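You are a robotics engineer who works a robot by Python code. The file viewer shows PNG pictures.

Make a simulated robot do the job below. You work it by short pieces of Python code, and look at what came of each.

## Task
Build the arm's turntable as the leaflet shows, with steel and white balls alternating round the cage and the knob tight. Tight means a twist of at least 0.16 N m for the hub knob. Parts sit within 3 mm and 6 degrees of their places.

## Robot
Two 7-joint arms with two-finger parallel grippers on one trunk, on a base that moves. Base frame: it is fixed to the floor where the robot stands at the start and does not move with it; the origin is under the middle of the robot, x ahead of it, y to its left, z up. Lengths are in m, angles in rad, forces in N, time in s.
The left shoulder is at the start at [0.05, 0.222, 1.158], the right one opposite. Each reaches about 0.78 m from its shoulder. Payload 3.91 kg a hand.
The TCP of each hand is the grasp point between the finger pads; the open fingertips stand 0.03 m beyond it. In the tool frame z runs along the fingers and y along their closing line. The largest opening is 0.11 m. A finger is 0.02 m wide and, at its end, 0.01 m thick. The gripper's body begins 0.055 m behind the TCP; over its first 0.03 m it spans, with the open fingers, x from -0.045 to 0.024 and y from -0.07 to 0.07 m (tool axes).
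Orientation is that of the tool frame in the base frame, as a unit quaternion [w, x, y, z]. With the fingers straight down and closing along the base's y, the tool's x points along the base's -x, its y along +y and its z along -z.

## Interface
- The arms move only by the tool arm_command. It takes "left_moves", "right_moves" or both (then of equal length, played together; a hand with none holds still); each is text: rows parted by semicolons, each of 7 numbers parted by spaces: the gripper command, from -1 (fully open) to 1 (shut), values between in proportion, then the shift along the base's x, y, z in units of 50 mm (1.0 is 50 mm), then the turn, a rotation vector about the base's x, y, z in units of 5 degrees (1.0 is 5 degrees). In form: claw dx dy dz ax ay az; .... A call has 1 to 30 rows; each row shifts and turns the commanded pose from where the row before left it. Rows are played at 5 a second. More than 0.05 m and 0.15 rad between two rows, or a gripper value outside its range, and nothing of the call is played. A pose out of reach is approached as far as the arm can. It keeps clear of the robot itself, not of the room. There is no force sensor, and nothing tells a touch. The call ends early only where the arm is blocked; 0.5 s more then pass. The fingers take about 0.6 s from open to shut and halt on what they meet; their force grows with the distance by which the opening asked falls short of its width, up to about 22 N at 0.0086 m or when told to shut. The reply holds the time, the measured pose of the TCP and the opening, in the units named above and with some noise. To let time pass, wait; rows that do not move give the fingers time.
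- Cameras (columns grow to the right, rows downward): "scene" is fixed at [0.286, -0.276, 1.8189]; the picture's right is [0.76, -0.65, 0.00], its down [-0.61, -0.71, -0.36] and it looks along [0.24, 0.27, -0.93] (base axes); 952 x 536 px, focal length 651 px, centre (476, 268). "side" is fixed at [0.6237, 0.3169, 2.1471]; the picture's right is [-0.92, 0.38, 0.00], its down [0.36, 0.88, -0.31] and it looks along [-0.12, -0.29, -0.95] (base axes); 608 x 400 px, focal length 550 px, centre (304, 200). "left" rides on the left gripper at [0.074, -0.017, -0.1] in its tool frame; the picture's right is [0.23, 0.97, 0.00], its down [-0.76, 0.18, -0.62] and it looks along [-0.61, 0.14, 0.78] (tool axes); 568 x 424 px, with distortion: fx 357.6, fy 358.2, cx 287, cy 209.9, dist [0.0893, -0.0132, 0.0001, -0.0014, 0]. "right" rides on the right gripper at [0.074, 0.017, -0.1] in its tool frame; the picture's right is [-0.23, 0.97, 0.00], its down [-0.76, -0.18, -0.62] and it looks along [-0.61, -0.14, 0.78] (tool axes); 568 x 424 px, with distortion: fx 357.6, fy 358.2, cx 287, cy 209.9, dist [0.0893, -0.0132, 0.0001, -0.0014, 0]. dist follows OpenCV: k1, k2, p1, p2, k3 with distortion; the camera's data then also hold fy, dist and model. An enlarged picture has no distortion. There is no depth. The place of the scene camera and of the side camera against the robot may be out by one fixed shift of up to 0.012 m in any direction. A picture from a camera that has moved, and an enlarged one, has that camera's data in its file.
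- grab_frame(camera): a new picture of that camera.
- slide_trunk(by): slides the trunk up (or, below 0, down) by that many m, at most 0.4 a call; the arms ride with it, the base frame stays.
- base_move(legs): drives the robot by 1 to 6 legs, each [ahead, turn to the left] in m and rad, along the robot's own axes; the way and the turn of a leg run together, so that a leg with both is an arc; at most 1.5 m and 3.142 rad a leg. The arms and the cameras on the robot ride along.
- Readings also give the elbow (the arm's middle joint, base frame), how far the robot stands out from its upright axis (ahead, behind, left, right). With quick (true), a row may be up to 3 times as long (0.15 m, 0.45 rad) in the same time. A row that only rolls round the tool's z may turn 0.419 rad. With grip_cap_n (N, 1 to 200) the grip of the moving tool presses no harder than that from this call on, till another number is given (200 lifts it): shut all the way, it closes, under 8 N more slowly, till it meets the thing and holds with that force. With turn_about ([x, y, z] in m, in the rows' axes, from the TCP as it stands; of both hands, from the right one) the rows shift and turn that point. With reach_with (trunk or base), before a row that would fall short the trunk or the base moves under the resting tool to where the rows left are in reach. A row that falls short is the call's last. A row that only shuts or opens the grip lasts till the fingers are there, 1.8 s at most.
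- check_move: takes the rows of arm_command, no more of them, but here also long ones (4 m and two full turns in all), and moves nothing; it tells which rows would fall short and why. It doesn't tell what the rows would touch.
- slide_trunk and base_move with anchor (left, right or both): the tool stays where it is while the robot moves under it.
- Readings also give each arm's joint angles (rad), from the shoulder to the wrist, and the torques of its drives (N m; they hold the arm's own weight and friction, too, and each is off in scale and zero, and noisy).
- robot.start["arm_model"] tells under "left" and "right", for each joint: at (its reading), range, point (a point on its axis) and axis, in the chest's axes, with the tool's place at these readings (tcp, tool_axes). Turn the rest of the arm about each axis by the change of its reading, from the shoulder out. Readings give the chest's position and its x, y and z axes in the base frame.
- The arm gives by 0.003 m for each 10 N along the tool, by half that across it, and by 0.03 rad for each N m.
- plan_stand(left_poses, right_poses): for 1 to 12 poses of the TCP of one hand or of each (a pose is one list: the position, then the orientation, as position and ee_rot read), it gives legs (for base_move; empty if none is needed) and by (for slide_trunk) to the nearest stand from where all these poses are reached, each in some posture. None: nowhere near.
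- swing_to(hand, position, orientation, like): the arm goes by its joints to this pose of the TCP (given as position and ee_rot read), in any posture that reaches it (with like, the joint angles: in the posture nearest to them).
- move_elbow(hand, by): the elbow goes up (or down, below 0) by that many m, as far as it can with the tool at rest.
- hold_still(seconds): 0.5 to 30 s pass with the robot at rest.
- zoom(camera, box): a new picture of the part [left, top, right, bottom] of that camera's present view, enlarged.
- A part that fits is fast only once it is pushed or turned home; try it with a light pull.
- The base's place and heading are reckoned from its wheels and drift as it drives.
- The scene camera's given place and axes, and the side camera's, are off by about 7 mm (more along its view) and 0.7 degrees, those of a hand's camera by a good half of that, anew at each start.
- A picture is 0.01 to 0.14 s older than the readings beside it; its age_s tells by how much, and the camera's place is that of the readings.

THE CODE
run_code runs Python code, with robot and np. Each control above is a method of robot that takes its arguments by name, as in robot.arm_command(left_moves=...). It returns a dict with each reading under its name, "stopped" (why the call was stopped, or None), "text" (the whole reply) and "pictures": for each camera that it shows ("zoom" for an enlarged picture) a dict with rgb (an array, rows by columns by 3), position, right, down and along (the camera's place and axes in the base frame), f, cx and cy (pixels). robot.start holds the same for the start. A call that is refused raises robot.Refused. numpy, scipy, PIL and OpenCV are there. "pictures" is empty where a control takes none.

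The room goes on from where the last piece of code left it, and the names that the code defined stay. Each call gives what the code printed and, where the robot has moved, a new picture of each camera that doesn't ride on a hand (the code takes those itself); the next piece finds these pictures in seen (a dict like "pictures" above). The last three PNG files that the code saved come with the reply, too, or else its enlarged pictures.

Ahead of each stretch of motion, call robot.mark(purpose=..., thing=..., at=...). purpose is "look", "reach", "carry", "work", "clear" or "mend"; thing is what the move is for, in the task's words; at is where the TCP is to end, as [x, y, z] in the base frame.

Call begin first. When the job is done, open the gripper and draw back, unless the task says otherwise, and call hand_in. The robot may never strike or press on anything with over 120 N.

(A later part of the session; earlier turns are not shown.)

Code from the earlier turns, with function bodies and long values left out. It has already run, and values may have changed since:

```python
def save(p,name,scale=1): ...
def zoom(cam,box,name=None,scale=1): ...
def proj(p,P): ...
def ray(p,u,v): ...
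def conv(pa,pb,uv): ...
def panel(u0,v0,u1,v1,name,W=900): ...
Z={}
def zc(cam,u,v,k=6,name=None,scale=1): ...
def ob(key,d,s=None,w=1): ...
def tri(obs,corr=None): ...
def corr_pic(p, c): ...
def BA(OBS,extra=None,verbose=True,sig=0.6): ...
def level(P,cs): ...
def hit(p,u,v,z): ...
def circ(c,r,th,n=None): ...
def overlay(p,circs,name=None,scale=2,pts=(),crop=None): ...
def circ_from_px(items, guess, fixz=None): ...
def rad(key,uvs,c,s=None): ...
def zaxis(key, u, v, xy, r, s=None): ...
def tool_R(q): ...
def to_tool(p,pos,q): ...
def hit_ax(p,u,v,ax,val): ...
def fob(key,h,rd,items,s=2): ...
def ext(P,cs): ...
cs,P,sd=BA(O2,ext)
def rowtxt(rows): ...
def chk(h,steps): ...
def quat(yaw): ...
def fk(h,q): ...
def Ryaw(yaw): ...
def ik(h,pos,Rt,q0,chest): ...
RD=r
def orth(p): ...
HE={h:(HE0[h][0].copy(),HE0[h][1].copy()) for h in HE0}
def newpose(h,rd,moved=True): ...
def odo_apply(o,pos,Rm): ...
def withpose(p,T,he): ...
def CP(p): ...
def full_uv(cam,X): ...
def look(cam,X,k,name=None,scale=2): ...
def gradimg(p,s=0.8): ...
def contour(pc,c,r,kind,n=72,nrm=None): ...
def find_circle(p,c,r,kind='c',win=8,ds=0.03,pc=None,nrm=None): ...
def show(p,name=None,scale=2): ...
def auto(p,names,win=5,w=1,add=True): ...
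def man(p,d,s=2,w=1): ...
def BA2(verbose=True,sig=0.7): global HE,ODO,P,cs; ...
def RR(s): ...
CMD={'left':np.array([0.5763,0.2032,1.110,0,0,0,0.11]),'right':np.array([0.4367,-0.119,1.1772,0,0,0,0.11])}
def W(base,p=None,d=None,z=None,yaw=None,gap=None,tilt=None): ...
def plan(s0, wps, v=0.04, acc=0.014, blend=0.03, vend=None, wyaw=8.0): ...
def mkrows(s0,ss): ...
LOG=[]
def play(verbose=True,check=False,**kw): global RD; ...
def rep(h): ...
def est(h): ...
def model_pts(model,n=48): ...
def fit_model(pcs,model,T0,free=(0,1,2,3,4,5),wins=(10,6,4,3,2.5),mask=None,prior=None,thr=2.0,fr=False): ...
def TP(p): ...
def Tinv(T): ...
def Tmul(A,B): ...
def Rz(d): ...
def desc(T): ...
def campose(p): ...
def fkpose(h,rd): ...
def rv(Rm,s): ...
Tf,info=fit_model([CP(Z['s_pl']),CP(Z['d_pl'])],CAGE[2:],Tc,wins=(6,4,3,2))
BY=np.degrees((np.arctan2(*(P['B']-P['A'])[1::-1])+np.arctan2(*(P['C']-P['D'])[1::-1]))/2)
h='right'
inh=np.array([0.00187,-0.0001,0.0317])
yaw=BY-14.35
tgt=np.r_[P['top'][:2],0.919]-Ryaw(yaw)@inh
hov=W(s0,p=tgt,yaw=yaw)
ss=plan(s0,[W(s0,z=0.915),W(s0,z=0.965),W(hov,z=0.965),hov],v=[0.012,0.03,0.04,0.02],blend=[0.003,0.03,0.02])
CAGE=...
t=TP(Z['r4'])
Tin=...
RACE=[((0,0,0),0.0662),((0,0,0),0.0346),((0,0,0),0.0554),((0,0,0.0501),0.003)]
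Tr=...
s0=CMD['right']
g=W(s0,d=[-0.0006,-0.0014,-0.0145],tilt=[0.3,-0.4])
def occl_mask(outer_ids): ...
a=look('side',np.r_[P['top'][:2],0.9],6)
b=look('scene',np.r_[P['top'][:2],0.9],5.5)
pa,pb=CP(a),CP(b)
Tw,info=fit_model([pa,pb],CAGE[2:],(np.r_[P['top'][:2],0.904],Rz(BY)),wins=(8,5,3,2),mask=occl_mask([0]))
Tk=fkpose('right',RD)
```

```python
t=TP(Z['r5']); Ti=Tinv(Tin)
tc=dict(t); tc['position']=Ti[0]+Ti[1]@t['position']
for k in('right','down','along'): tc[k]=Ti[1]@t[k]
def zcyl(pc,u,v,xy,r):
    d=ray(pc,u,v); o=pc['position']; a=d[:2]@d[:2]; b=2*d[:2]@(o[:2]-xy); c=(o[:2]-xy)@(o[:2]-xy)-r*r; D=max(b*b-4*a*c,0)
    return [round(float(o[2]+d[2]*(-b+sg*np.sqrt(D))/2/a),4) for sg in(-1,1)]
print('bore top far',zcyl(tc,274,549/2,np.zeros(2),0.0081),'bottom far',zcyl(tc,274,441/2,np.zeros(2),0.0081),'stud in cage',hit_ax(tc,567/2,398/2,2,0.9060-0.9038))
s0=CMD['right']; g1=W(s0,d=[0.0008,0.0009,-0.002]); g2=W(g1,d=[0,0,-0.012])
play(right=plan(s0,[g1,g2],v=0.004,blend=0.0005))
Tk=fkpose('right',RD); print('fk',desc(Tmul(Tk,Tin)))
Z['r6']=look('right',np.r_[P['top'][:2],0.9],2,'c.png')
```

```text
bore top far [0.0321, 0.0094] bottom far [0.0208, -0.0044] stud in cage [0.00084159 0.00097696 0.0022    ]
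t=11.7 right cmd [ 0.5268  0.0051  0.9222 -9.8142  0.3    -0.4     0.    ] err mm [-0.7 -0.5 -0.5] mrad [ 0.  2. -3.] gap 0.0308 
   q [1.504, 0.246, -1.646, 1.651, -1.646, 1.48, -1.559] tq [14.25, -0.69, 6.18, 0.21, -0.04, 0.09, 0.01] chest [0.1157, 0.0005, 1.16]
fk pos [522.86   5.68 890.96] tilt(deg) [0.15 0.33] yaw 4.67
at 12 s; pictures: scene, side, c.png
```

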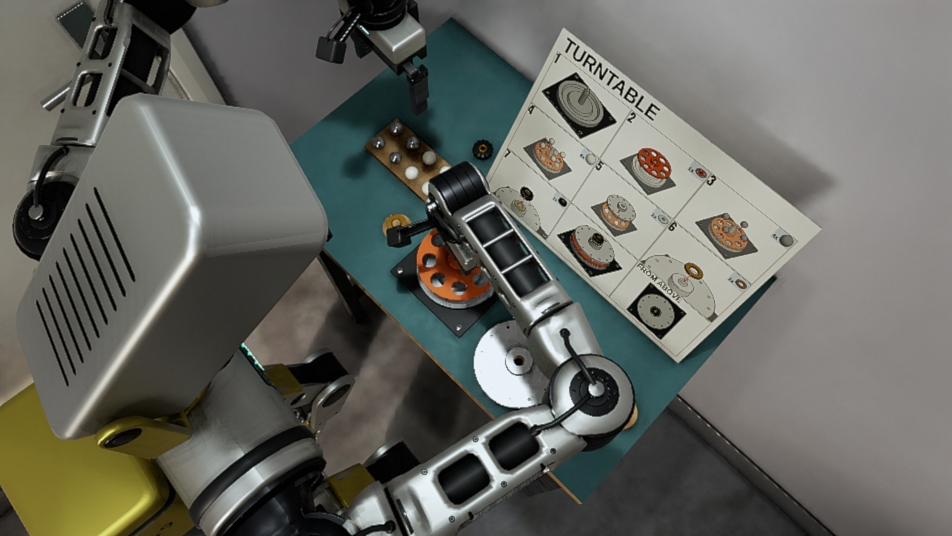

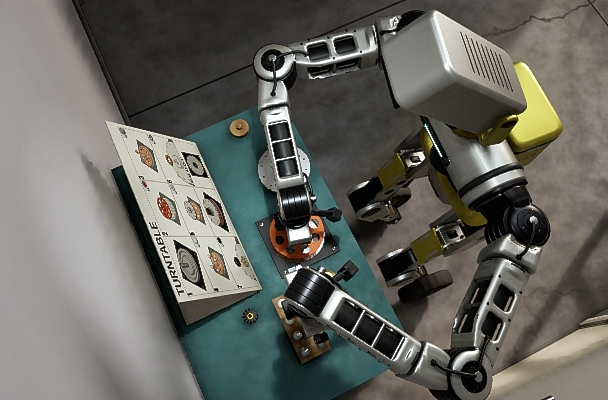

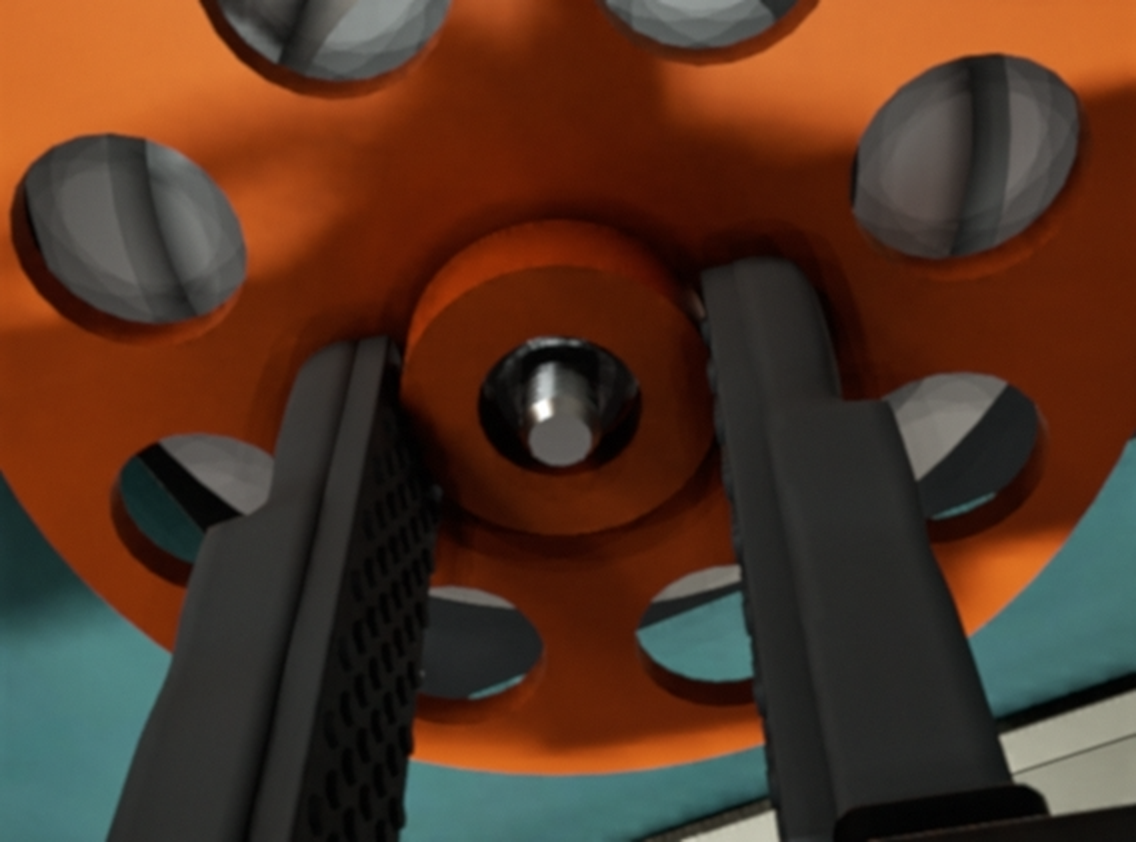

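```python
s0=CMD['right']; g1=W(s0,d=[0.0002,0,-0.022]); g2=W(g1,d=[0,0,-0.0075])
play(right=plan(s0,[g1,g2],v=[0.01,0.004],blend=0.0005))
Tk=fkpose('right',RD); print('fk',desc(Tmul(Tk,Tin)))
Z['r7']=look('right',np.r_[P['top'][:2],0.87],1.2)
t=TP(Z['r7']); Tin2,info=fit_model([t],CAGE,Tin,wins=(4,3,2,2)); print('in hand',desc(Tin2),info['med']); show(t,'c.png')
a=look('side',np.r_[P['top'][:2],0.86],6); b=look('scene',np.r_[P['top'][:2],0.86],5.5)
pa,pb=CP(a),CP(b)
Tw,info=fit_model([pa,pb],CAGE[2:],(np.r_[P['top'][:2],0.8605],Rz(BY)),wins=(5,3,2),mask=occl_mask([0])); print('fixed',desc(Tw),info['n'],info['med'])
show(pa,'a.png');show(pb,'b.png',1.5)
```

```text
t=13.0 right cmd [ 0.527   0.0051  0.8927 -9.8142  0.3    -0.4     0.    ] err mm [-0.4 -0.4  1.3] mrad [-1.  5. -1.] gap 0.0308 
   q [1.456, 0.237, -1.682, 1.623, -1.691, 1.435, -1.569] tq [14.35, -0.28, 6.54, -0.33, -0.5, -0.14, -0.01] chest [0.1153, 0.0004, 1.16]
fk pos [523.57   5.84 862.33] tilt(deg) [0.28 0.33] yaw 4.63
in hand pos [ 1.8  -0.1  31.87] tilt(deg) [0.02 0.58] yaw 165.40 0.26
fixed pos [525.22   6.12 861.46] tilt(deg) [-0.71 -0.18] yaw 4.76 335 0.36
at 13 s; pictures: scene, side, c.png, a.png, b.png
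```

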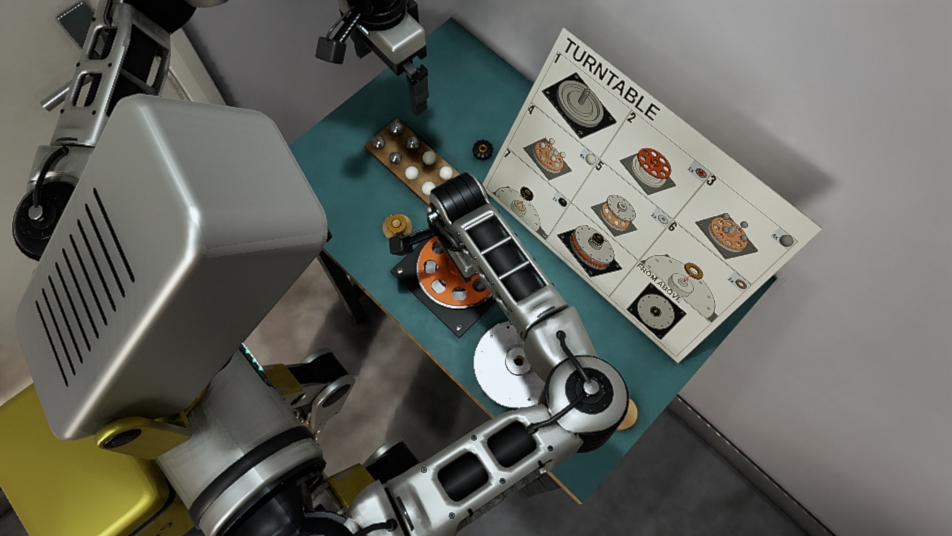

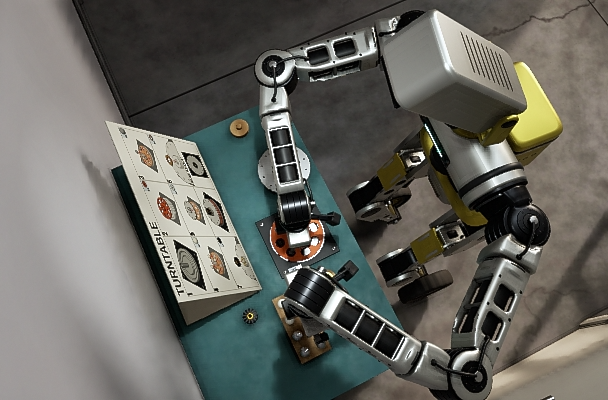

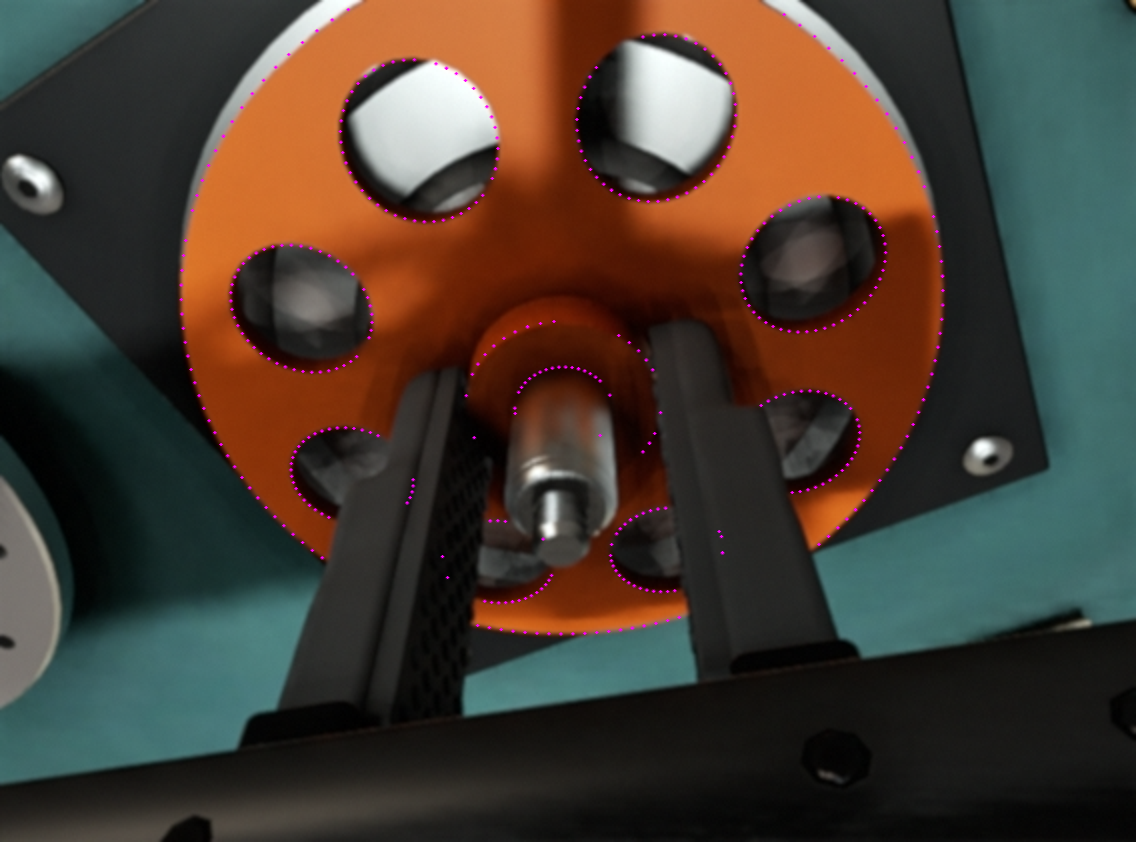

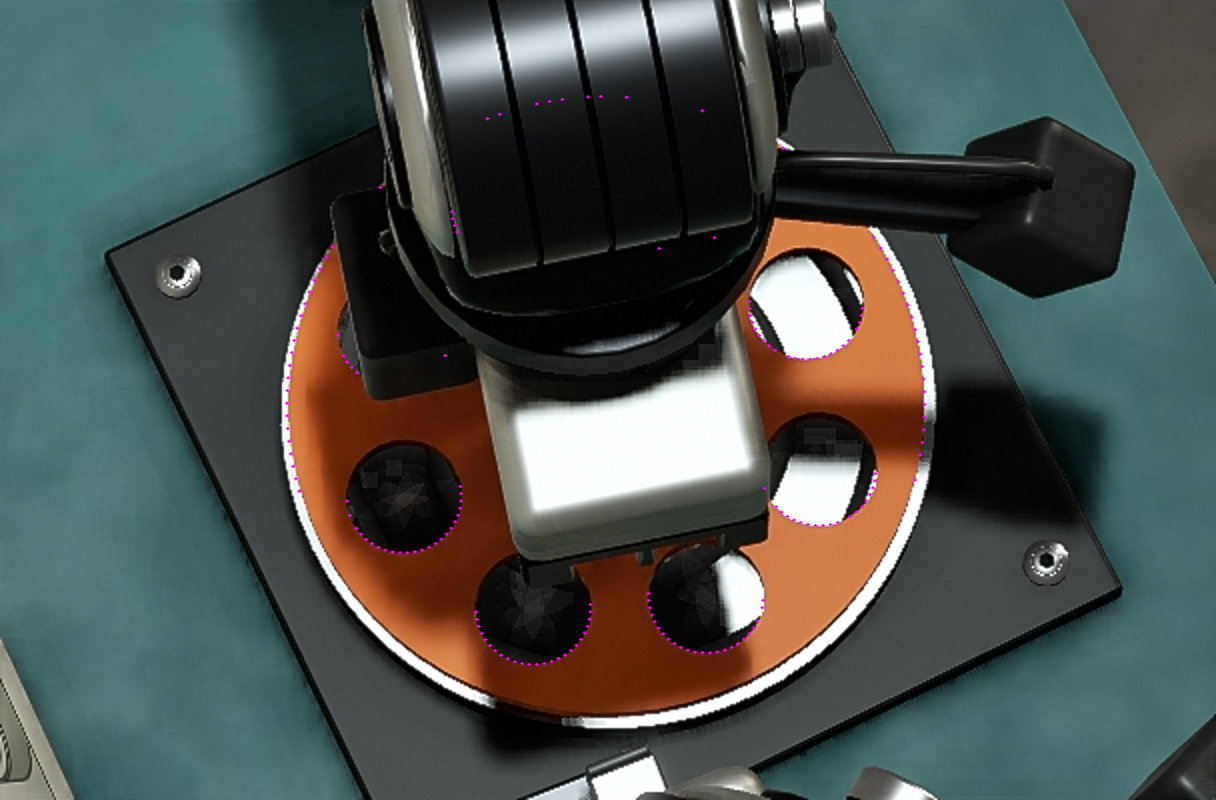

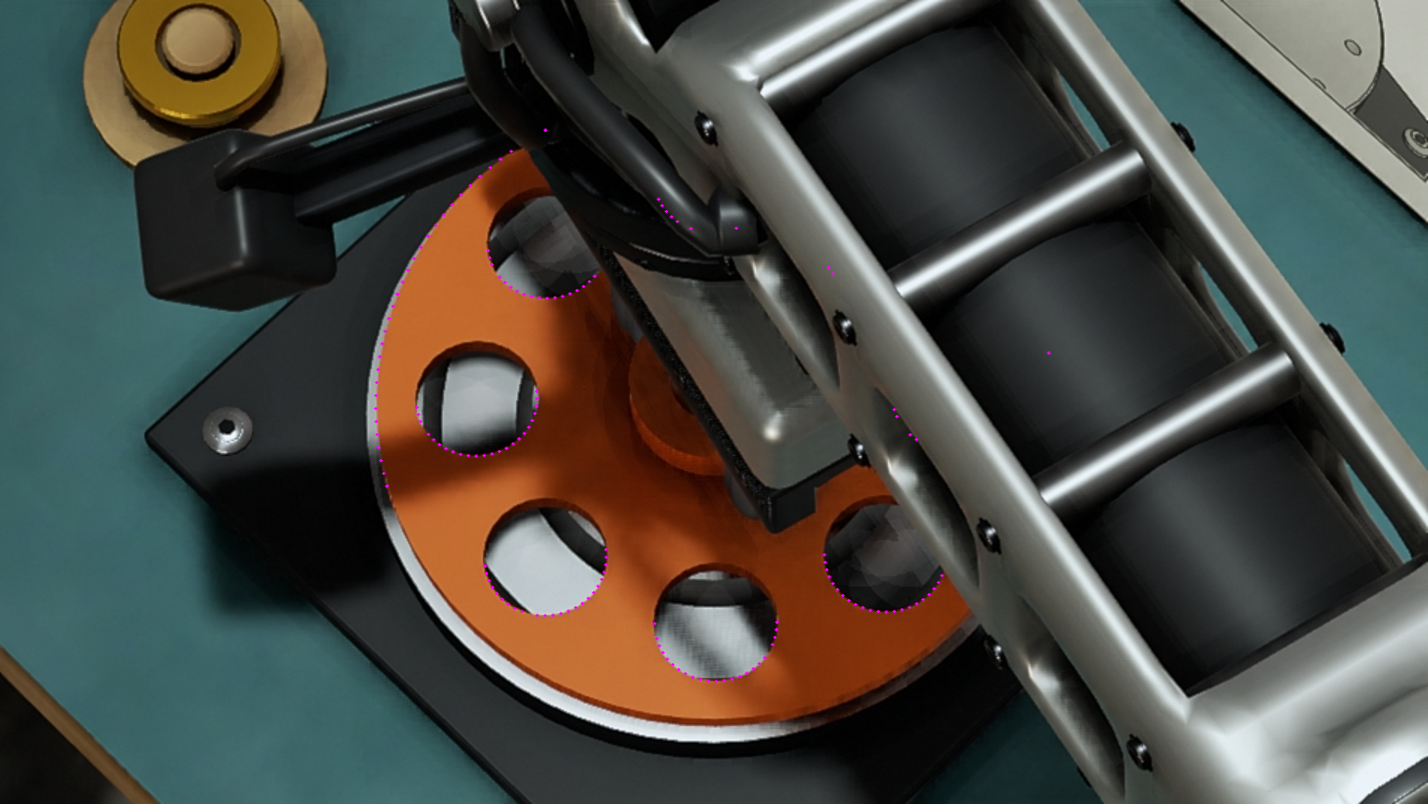

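```python
s0=CMD['right']; o=W(s0,gap=0.046)
wait=W(o,p=[0.492,-0.25,0.97],yaw=0,tilt=[0,0],gap=0.058)
robot.mark(purpose='clear',thing='cage',at=[0.492,-0.25,0.97])
ssr=[o]+plan(o,[W(o,z=0.97),wait],v=[0.03,0.04],blend=0.02)
play(right=ssr)
YD=BY+45
s0=CMD['left']; hov=W(s0,p=P['s02'][:2],z=0.922,yaw=YD,gap=0.036)
ssl=plan(s0,[hov])
print(play(left=ssl,check=True))
robot.mark(purpose='reach',thing='steel ball 1',at=[float(P['s02'][0]),float(P['s02'][1]),0.885])
play(left=ssl)
Z['l2']=look('left',P['s02']+[-0.005,-0.01,0],1.1)
overlay(CP(Z['l2']),[],'c.png',2,pts=list(P.values()))
a=look('side',np.r_[P['top'][:2],0.86],6); b=look('scene',np.r_[P['top'][:2],0.86],5.5)
pa,pb=CP(a),CP(b)
Tw,info=fit_model([pa,pb],CAGE[2:],(np.r_[P['top'][:2],0.8605],Rz(BY)),wins=(5,3,2),mask=occl_mask([0])); print('fixed',desc(Tw),info['n'],info['med'])
show(pa,'a.png');show(pb,'b.png',1.5)
```

```text
t=16.3 right cmd [ 0.492 -0.25   0.97   0.     0.     0.     0.058] err mm [-0.7  0.   1.2] mrad [ 4. -4.  0.] gap 0.0571 
   q [1.595, 1.112, -1.581, 2.103, -1.555, 1.571, -2.15] tq [10.57, -0.82, 5.79, -0.33, 0.06, 0.24, 0.0] chest [0.1165, -0.0012, 1.1571]
every row is in reach
t=19.0 left cmd [ 0.5708  0.2229  0.922  49.5358  0.      0.      0.036 ] err mm [ 0.  -1.1  0. ] mrad [ 0.  0. -4.] gap 0.0362 
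   q [1.485, 0.857, -1.627, 1.745, -1.644, 1.463, -1.384] tq [12.74, 0.13, 9.58, 1.97, -0.04, -0.05, -0.04] chest [0.1171, -0.0009, 1.1644]
fixed pos [525.06   6.03 860.72] tilt(deg) [-0.5  -0.43] yaw 4.73 545 0.4
at 19 s; pictures: scene, side, c.png, a.png, b.png
```

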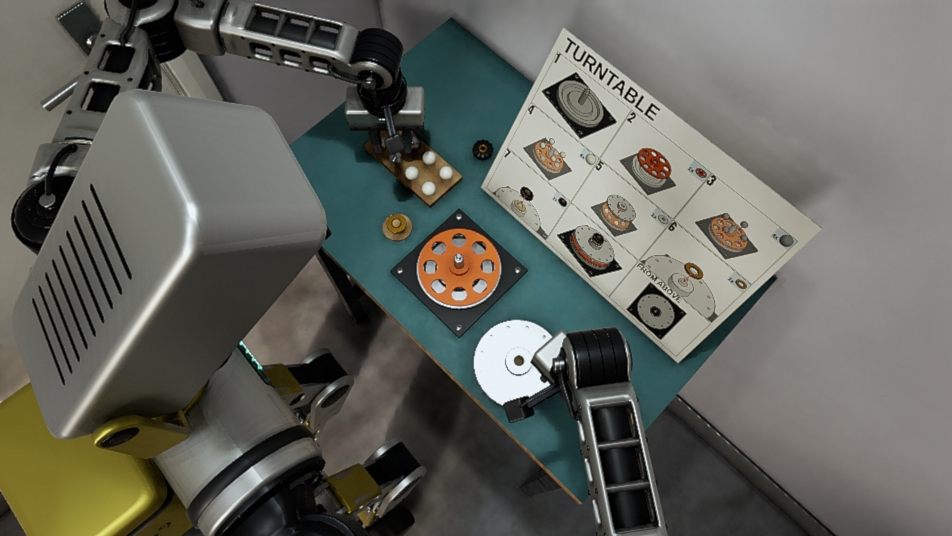

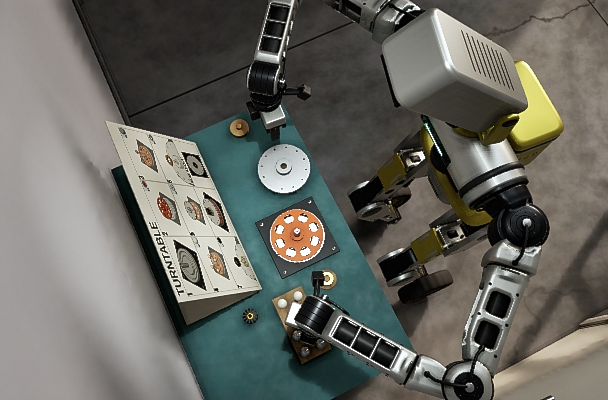

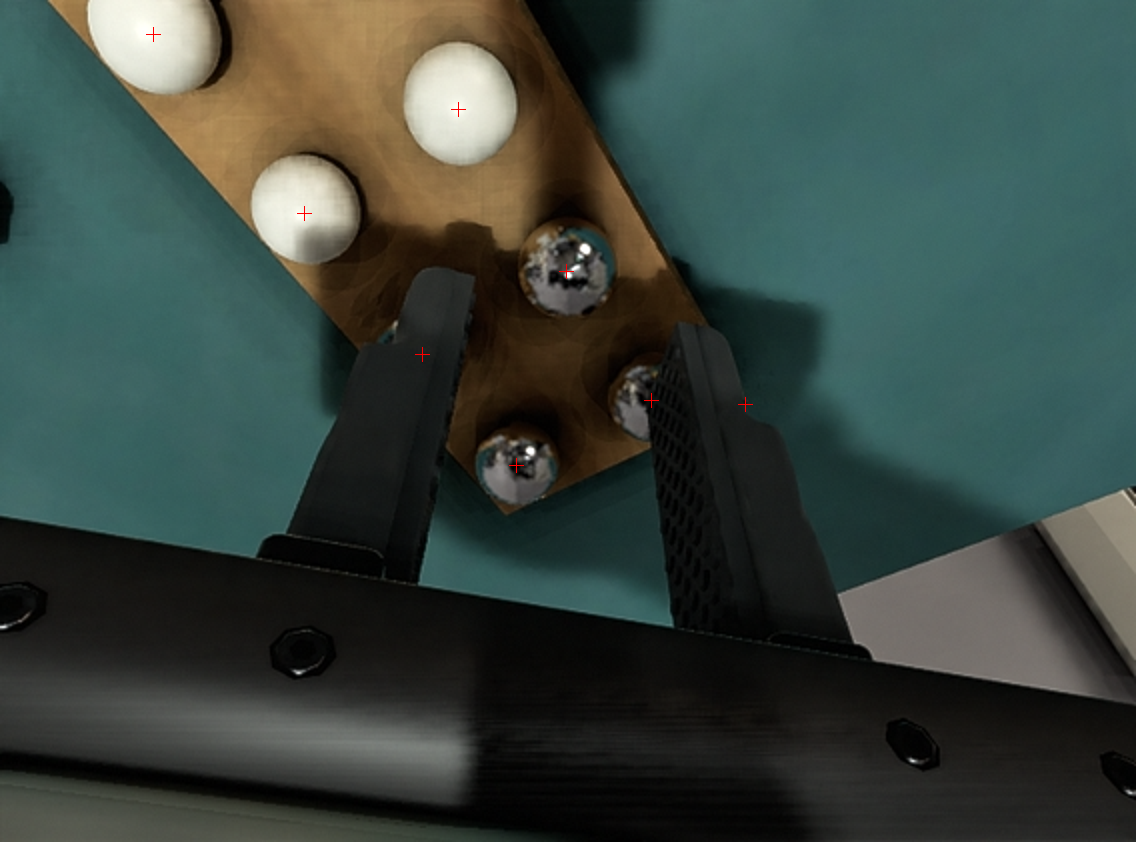

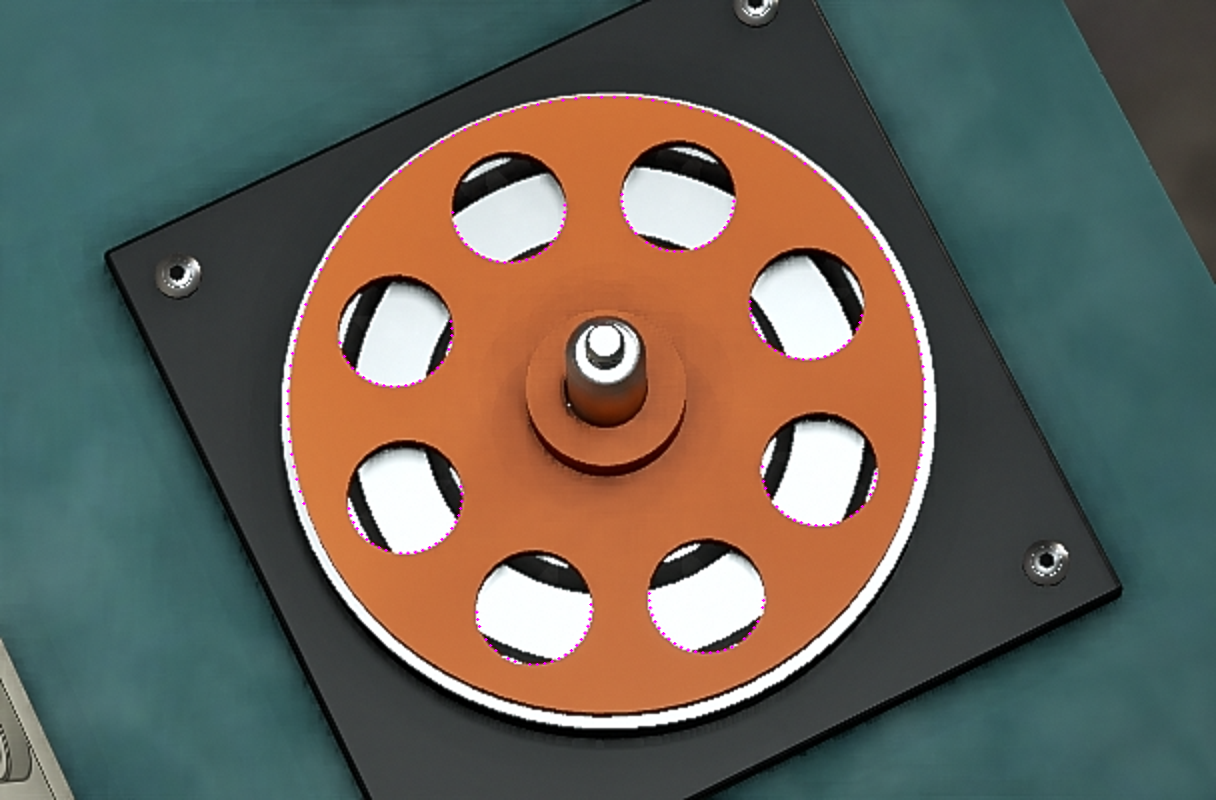

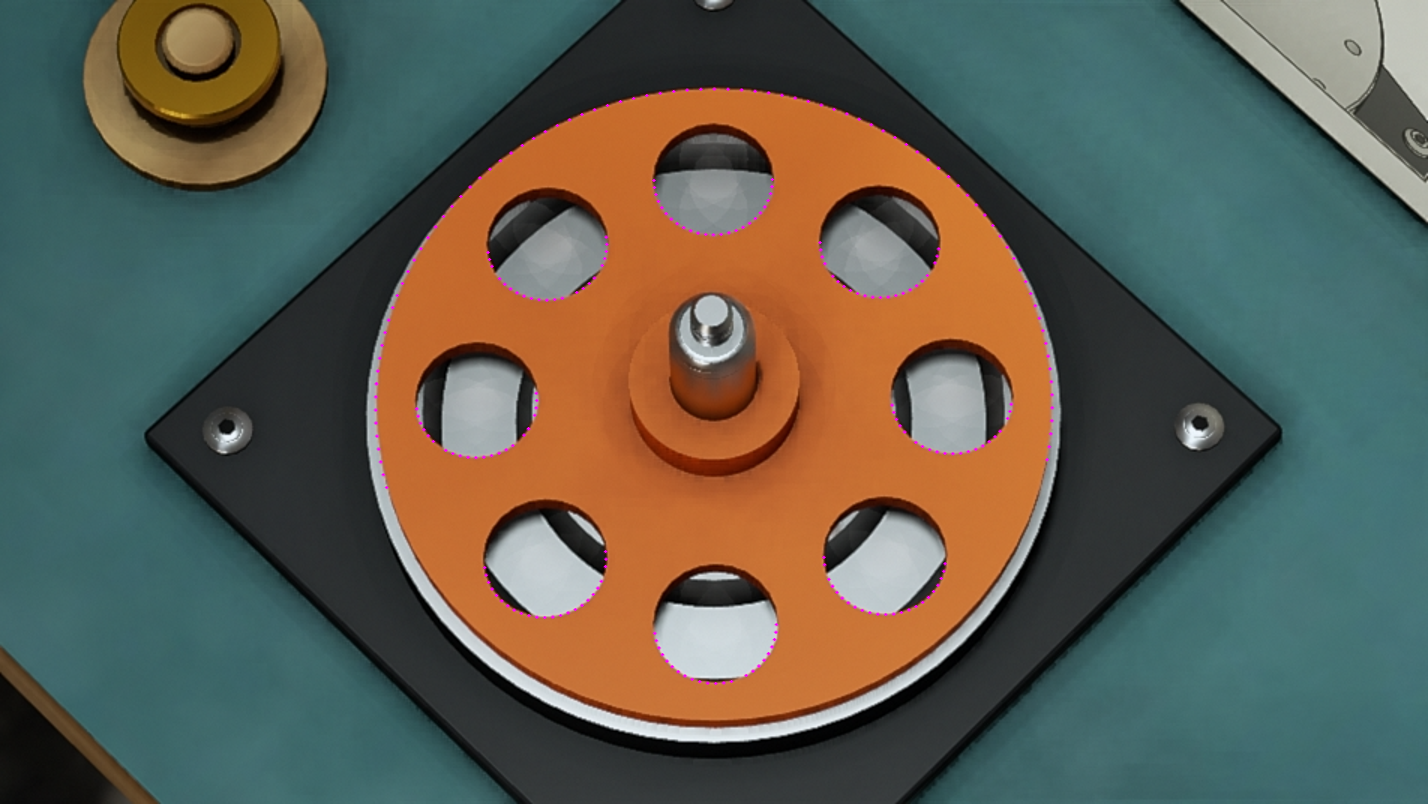

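```python
auto(Z['l2'],['w01','w11','w10','s02','s13'],win=6)
BA2()
T=est('left'); Tk=fkpose('left',RD)
print('vis-cmd',((T[0]-CMD['left'][:3])*1000).round(1),'fk-cmd',((Tk[0]-CMD['left'][:3])*1000).round(1),'ball in tool',(T[1].T@(P['s02']-T[0])*1000).round(1))
show(Z['l2'],'a.png')
pa,pb=CP(a),CP(b)
Tw,info=fit_model([pa,pb],CAGE[2:],(np.r_[P['top'][:2],0.8605],Rz(BY)),free=(0,1,2,5),wins=(3,2),mask=occl_mask([0])); print('fixed',desc(Tw),info['n'],info['med'])
```

```text
w01:1.1,-2.0,-0.013 w11:1.1,-1.7,-0.004 w10:1.5,-2.4,-0.004 s02:0.3,-1.5,-0.019 s13:-0.6,0.0,-0.061
cost 24.3 n 164 odo [-0.5  0.5 -0.7] [0.7 0.7 1.7]
he [ 0.2  0.  -0.1  1.7 -1.1 -2.5  0.2  0.   0.3  1.5 -1.8 -2. ] [0.4 0.4 0.4 2.3 2.5 1.8 0.3 0.3 0.3 1.8 2.1 1.5]
 pose 0 left [-0.1 -0.1  0.1  0.4 -0.2 -0.9]
 pose 1 right [ 0.   0.1  0.6  0.  -0.6 -0.2]
 pose 2 left [ 0.1 -0.  -0.2 -0.3 -0.5  0.3]
 pose 3 right [ 0.2 -0.2 -0.4 -0.3 -0.1  0.6]
 pose 5 right [-0.5  0.  -0.2  0.1  0.4 -0.2]
 pose 18 left [ 0.2  0.2  0.2 -0.7 -0.1  1.4]
top [0.5245 0.0058 0.9065] [0.7 0.6 0.7]
ch [ 0.5585 -0.3181  0.8674] [1.  0.8 0.9]
ph [ 0.4922 -0.167   0.875 ] [0.8 0.7 0.9]
wash [0.4979 0.1294 0.8569] [0.7 0.6 0.8]
knob [0.6957 0.1441 0.8553] [1.  0.8 0.9]
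w00 [0.5769 0.1431 0.8596] [0.8 0.7 0.8]
s13 [0.6075 0.266  0.8596] [0.9 0.8 0.8]
vis-cmd [-0.1 -0.4  0.2] fk-cmd [-0.1 -1.2  0.4] ball in tool [-0.1  0.4 62.6]
fixed pos [524.82   6.03 860.55] tilt(deg) [0. 0.] yaw 4.73 547 0.41
at 19 s; pictures: a.png
```

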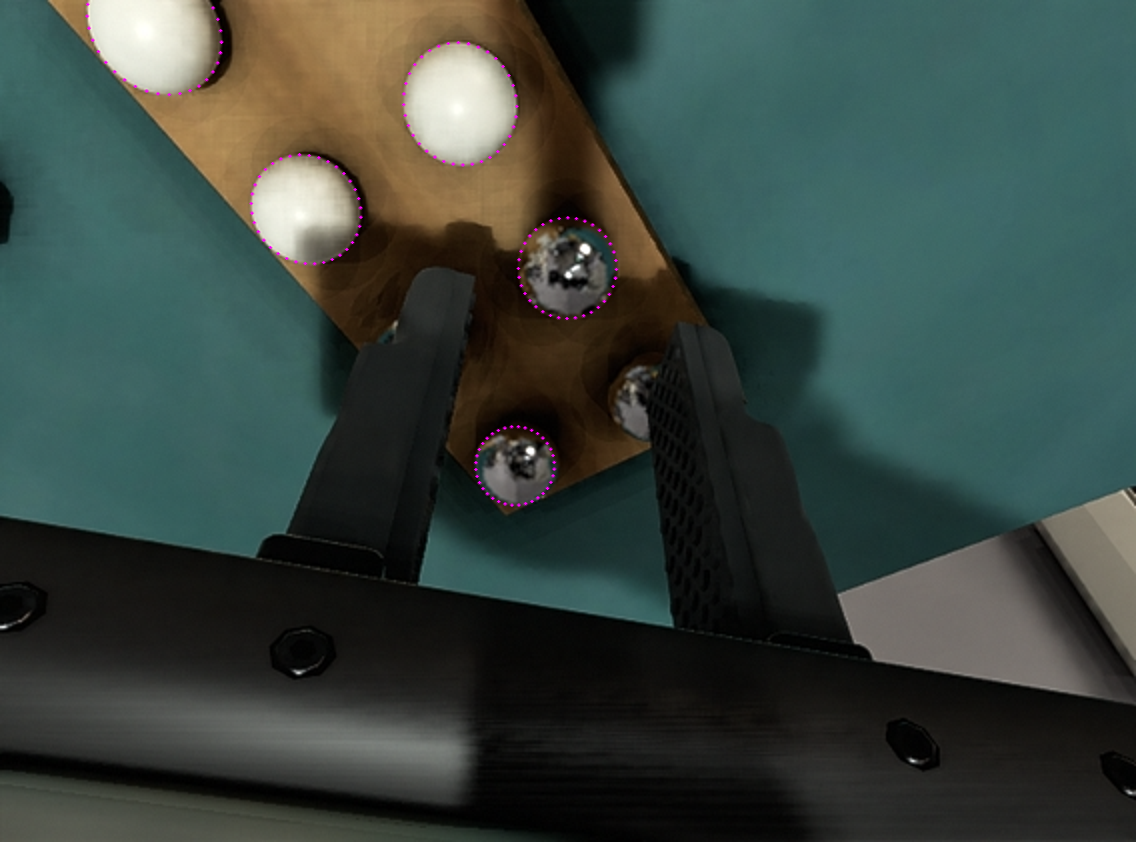

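```python
CG=(Tw[0].copy(),Rz(4.73))
def hole(k,T=None):
    T=T or CG; return T[0]+T[1]@np.array([0.045*np.cos(k*np.pi/4),0.045*np.sin(k*np.pi/4),0])
h='left'; g=W(CMD[h],p=P['s02']+[0,0.0003,0.025])
play(left=plan(CMD[h],[g],v=0.02)+[W(g,gap=0.013)])
assert 0.018<RD['left_finger_gap']<0.024
s0=CMD[h]; H6=hole(6); hov=W(s0,p=H6[:2],z=0.904)
ss=plan(s0,[W(s0,z=0.955),W(hov,z=0.955),hov],v=[0.03,0.04,0.025],blend=[0.035,0.018])
robot.mark(purpose='carry',thing='steel ball 1',at=[float(H6[0]),float(H6[1]),0.892])
play(left=ss)
Z['l3']=look('left',H6+[-0.008,0.005,0.0],1.1)
overlay(CP(Z['l3']),[(hole(k),0.0114) for k in range(8)],'c.png',2)
```

```text
t=20.7 left cmd [ 0.5704  0.2231  0.8845 49.5358  0.      0.      0.013 ] err mm [1.1 0.9 0.1] mrad [ 0.  0. -4.] gap 0.0206 
   q [1.424, 0.846, -1.651, 1.719, -1.695, 1.398, -1.391] tq [12.85, 0.29, 8.95, 1.75, 0.0, 0.06, -0.06] chest [0.1171, -0.0001, 1.1595]
t=23.8 left cmd [ 0.5285 -0.0388  0.904  49.5358  0.      0.      0.013 ] err mm [-0.4 -1.8  1. ] mrad [ 0.  0. -4.] gap 0.0206 
   q [1.45, 0.129, -1.644, 1.525, -1.684, 1.477, -0.873] tq [15.19, -0.44, 10.09, 2.49, -0.08, 0.0, -0.12] chest [0.1165, -0.0005, 1.1608]
at 24 s; pictures: scene, side, c.png
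```

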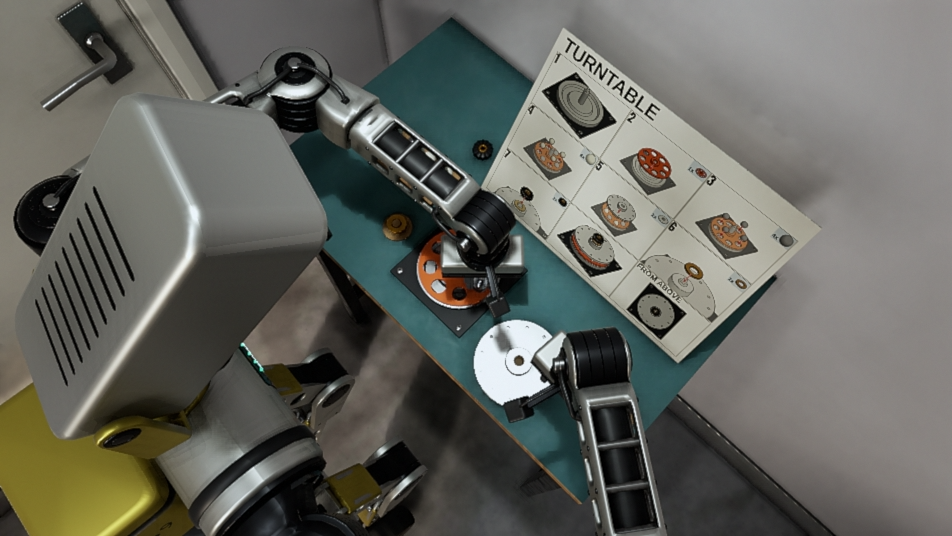

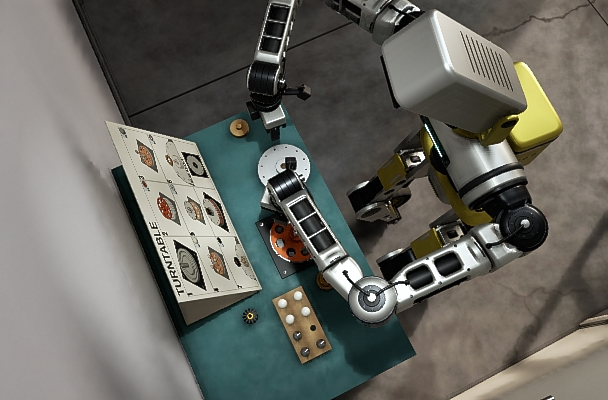

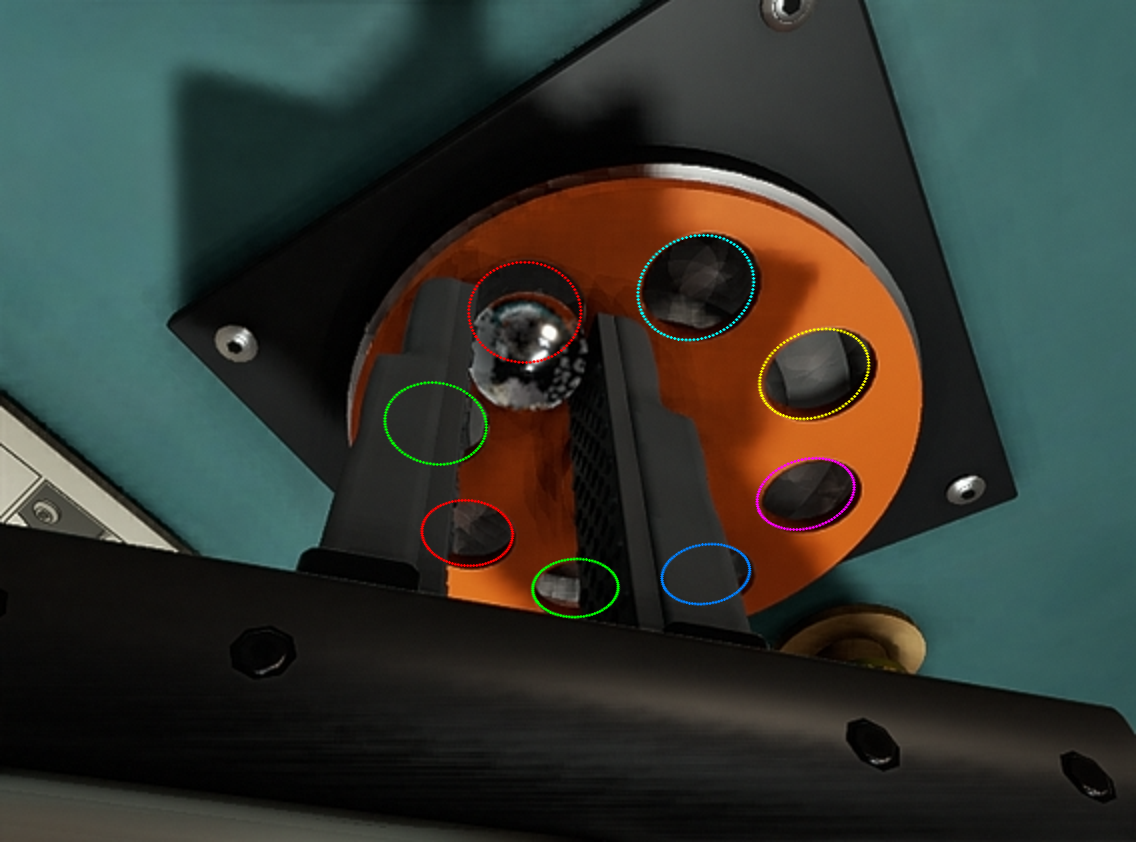

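```python
def fkest(h):
    Tk=fkpose(h,RD); return Tk
def measure_ball(p,k,zb=0.025,name='c.png',win=7):
    h=p['cam']; Tk=fkpose(h,RD); pw=withpose(p,Tk,HE[h]); t=TP(p)
    Tc_,info=fit_model([pw],CAGE[2:],CG,free=(0,1,2,5),wins=(7,4,3,2),mask=occl_mask([0]),prior=np.array([.002,.002,.001,.1,.1,.03]))
    uv,b,s=find_circle(t,np.array([0,0,zb]),0.011,'ball',win=win,ds=0.01)
    bt=hit_ax(t,*uv,2,zb); bw=Tk[0]+Tk[1]@bt
    pw['found']+=t['found']; show(pw,name)
    d=hole(k,Tc_)-bw
    print('cage(fk frame)',desc(Tc_),info['n'],info['med'],'| ball in tool',(bt*1000).round(1),'scale',b[2].round(3),'| hole-ball',(d*1000).round(1),'| fk-cmd',((Tk[0]-CMD[h][:3])*1000).round(1),'tip above cage',round((Tk[0][2]-0.03-Tc_[0][2])*1000,1))
    return d,Tk[0][2]-0.03-Tc_[0][2]
d,tip=measure_ball(Z['l3'],6)
print([ (l[0]['left'][:3].round(4),((fkpose('left',l[1])[0]-l[0]['left'][:3])*1000).round(1)) for l in LOG[-3:]])
```

```text
cage(fk frame) pos [523.8    5.27 861.89] tilt(deg) [0. 0.] yaw 4.79 197 0.28 | ball in tool [106.7  37.   25. ] scale -0.133 | hole-ball [ 97.4  57.2 -17.7] | fk-cmd [-0.7 -1.2  0.3] tip above cage 12.4
[(array([0.5708, 0.2229, 0.922 ]), array([-0.1, -1.2,  0.4])), (array([0.5704, 0.2231, 0.8845]), array([0.6, 0.4, 0.3])), (array([ 0.5285, -0.0388,  0.904 ]), array([-0.7, -1.2,  0.3]))]
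at 24 s; pictures: c.png
```

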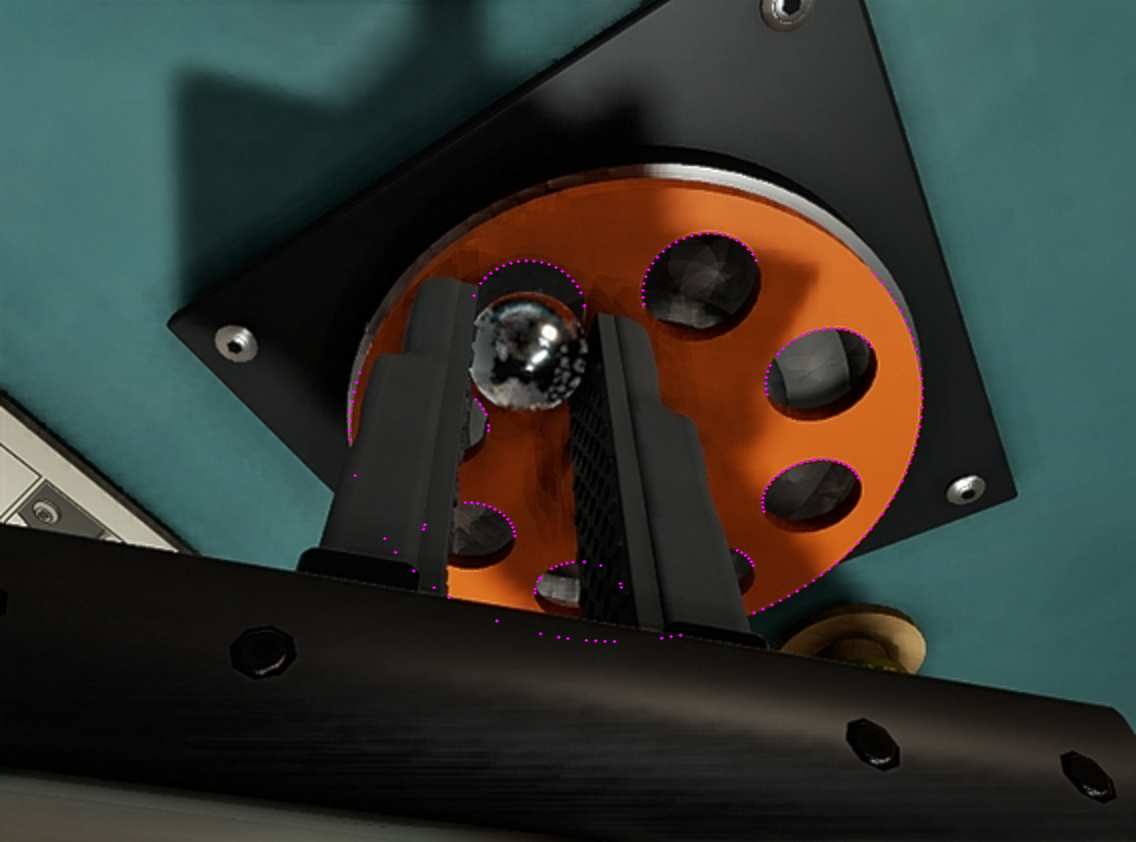

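```python
def measure_ball(p,k,zb=0.0253,name='c.png',win=6):
    h=p['cam']; Tk=fkpose(h,RD); p.pop('found',None); pw=withpose(p,Tk,HE[h]); t=TP(p)
    Tc_,info=fit_model([pw],CAGE[2:],(CG[0]+FKO,CG[1]),free=(0,1,2,5),wins=(7,4,3,2),mask=occl_mask([0]),prior=np.array([.002,.002,.001,.1,.1,.03]))
    uv,b,s=find_circle(t,np.array([0,0,zb]),0.011,'ball',win=win,ds=0,pc=t)
    bt=hit_ax(t,*uv,2,zb); bw=Tk[0]+Tk[1]@bt
    pw['found']+=t['found']; show(pw,name)
    d=hole(k,Tc_)-bw
    print('cage(fk frame)',desc(Tc_),info['n'],info['med'],'| ball in tool',(bt*1000).round(1),'| hole-ball',(d*1000).round(1),'| fk-cmd',((Tk[0]-CMD[h][:3])*1000).round(1),'tip above cage',round((Tk[0][2]-0.03-Tc_[0][2])*1000,1))
    return d,Tk[0][2]-0.03-Tc_[0][2]
FKO=np.array([-0.001,-0.0007,0.001])
d,tip=measure_ball(Z['l3'],6)
```

```text
cage(fk frame) pos [523.79   5.26 861.89] tilt(deg) [0. 0.] yaw 4.78 198 0.27 | ball in tool [ 1.1  0.  25.3] | hole-ball [  0.5   1.2 -17.1] | fk-cmd [-0.7 -1.2  0.3] tip above cage 12.4
at 24 s; pictures: c.png
```

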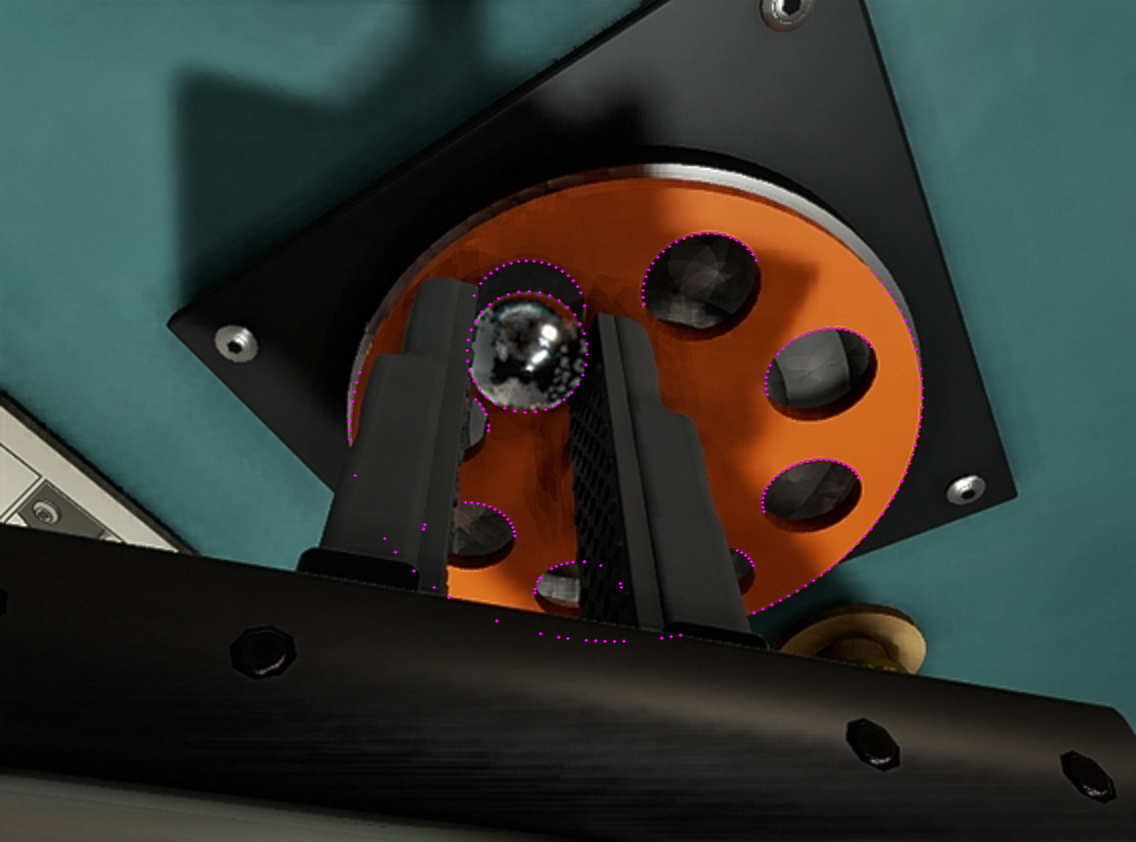

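```python
def put_ball(d,tip,gain=0.5,gap=0.030):
    s0=CMD['left']; g=W(s0,d=[d[0]*gain,d[1]*gain,-(tip-0.0015)])
    play(left=plan(s0,[g],v=0.008)+[W(g,gap=gap)])
    print('fk-cmd',((fkpose('left',RD)[0]-CMD['left'][:3])*1000).round(1))
put_ball(d,tip)
p=look('left',H6+[-0.008,0.005,0.0],1.4,'c.png')
```

```text
t=24.6 left cmd [ 0.5288 -0.0382  0.8931 49.5358  0.      0.      0.03  ] err mm [ 0.3 -0.3  1.1] mrad [ 2.  1. -4.] gap 0.0303 
   q [1.433, 0.129, -1.658, 1.518, -1.7, 1.459, -0.876] tq [14.74, -0.68, 8.91, 2.23, -0.09, -0.06, -0.1] chest [0.1164, -0.0005, 1.1608]
fk-cmd [-0.8 -1.   0.5]
at 25 s; pictures: scene, side, c.png
```

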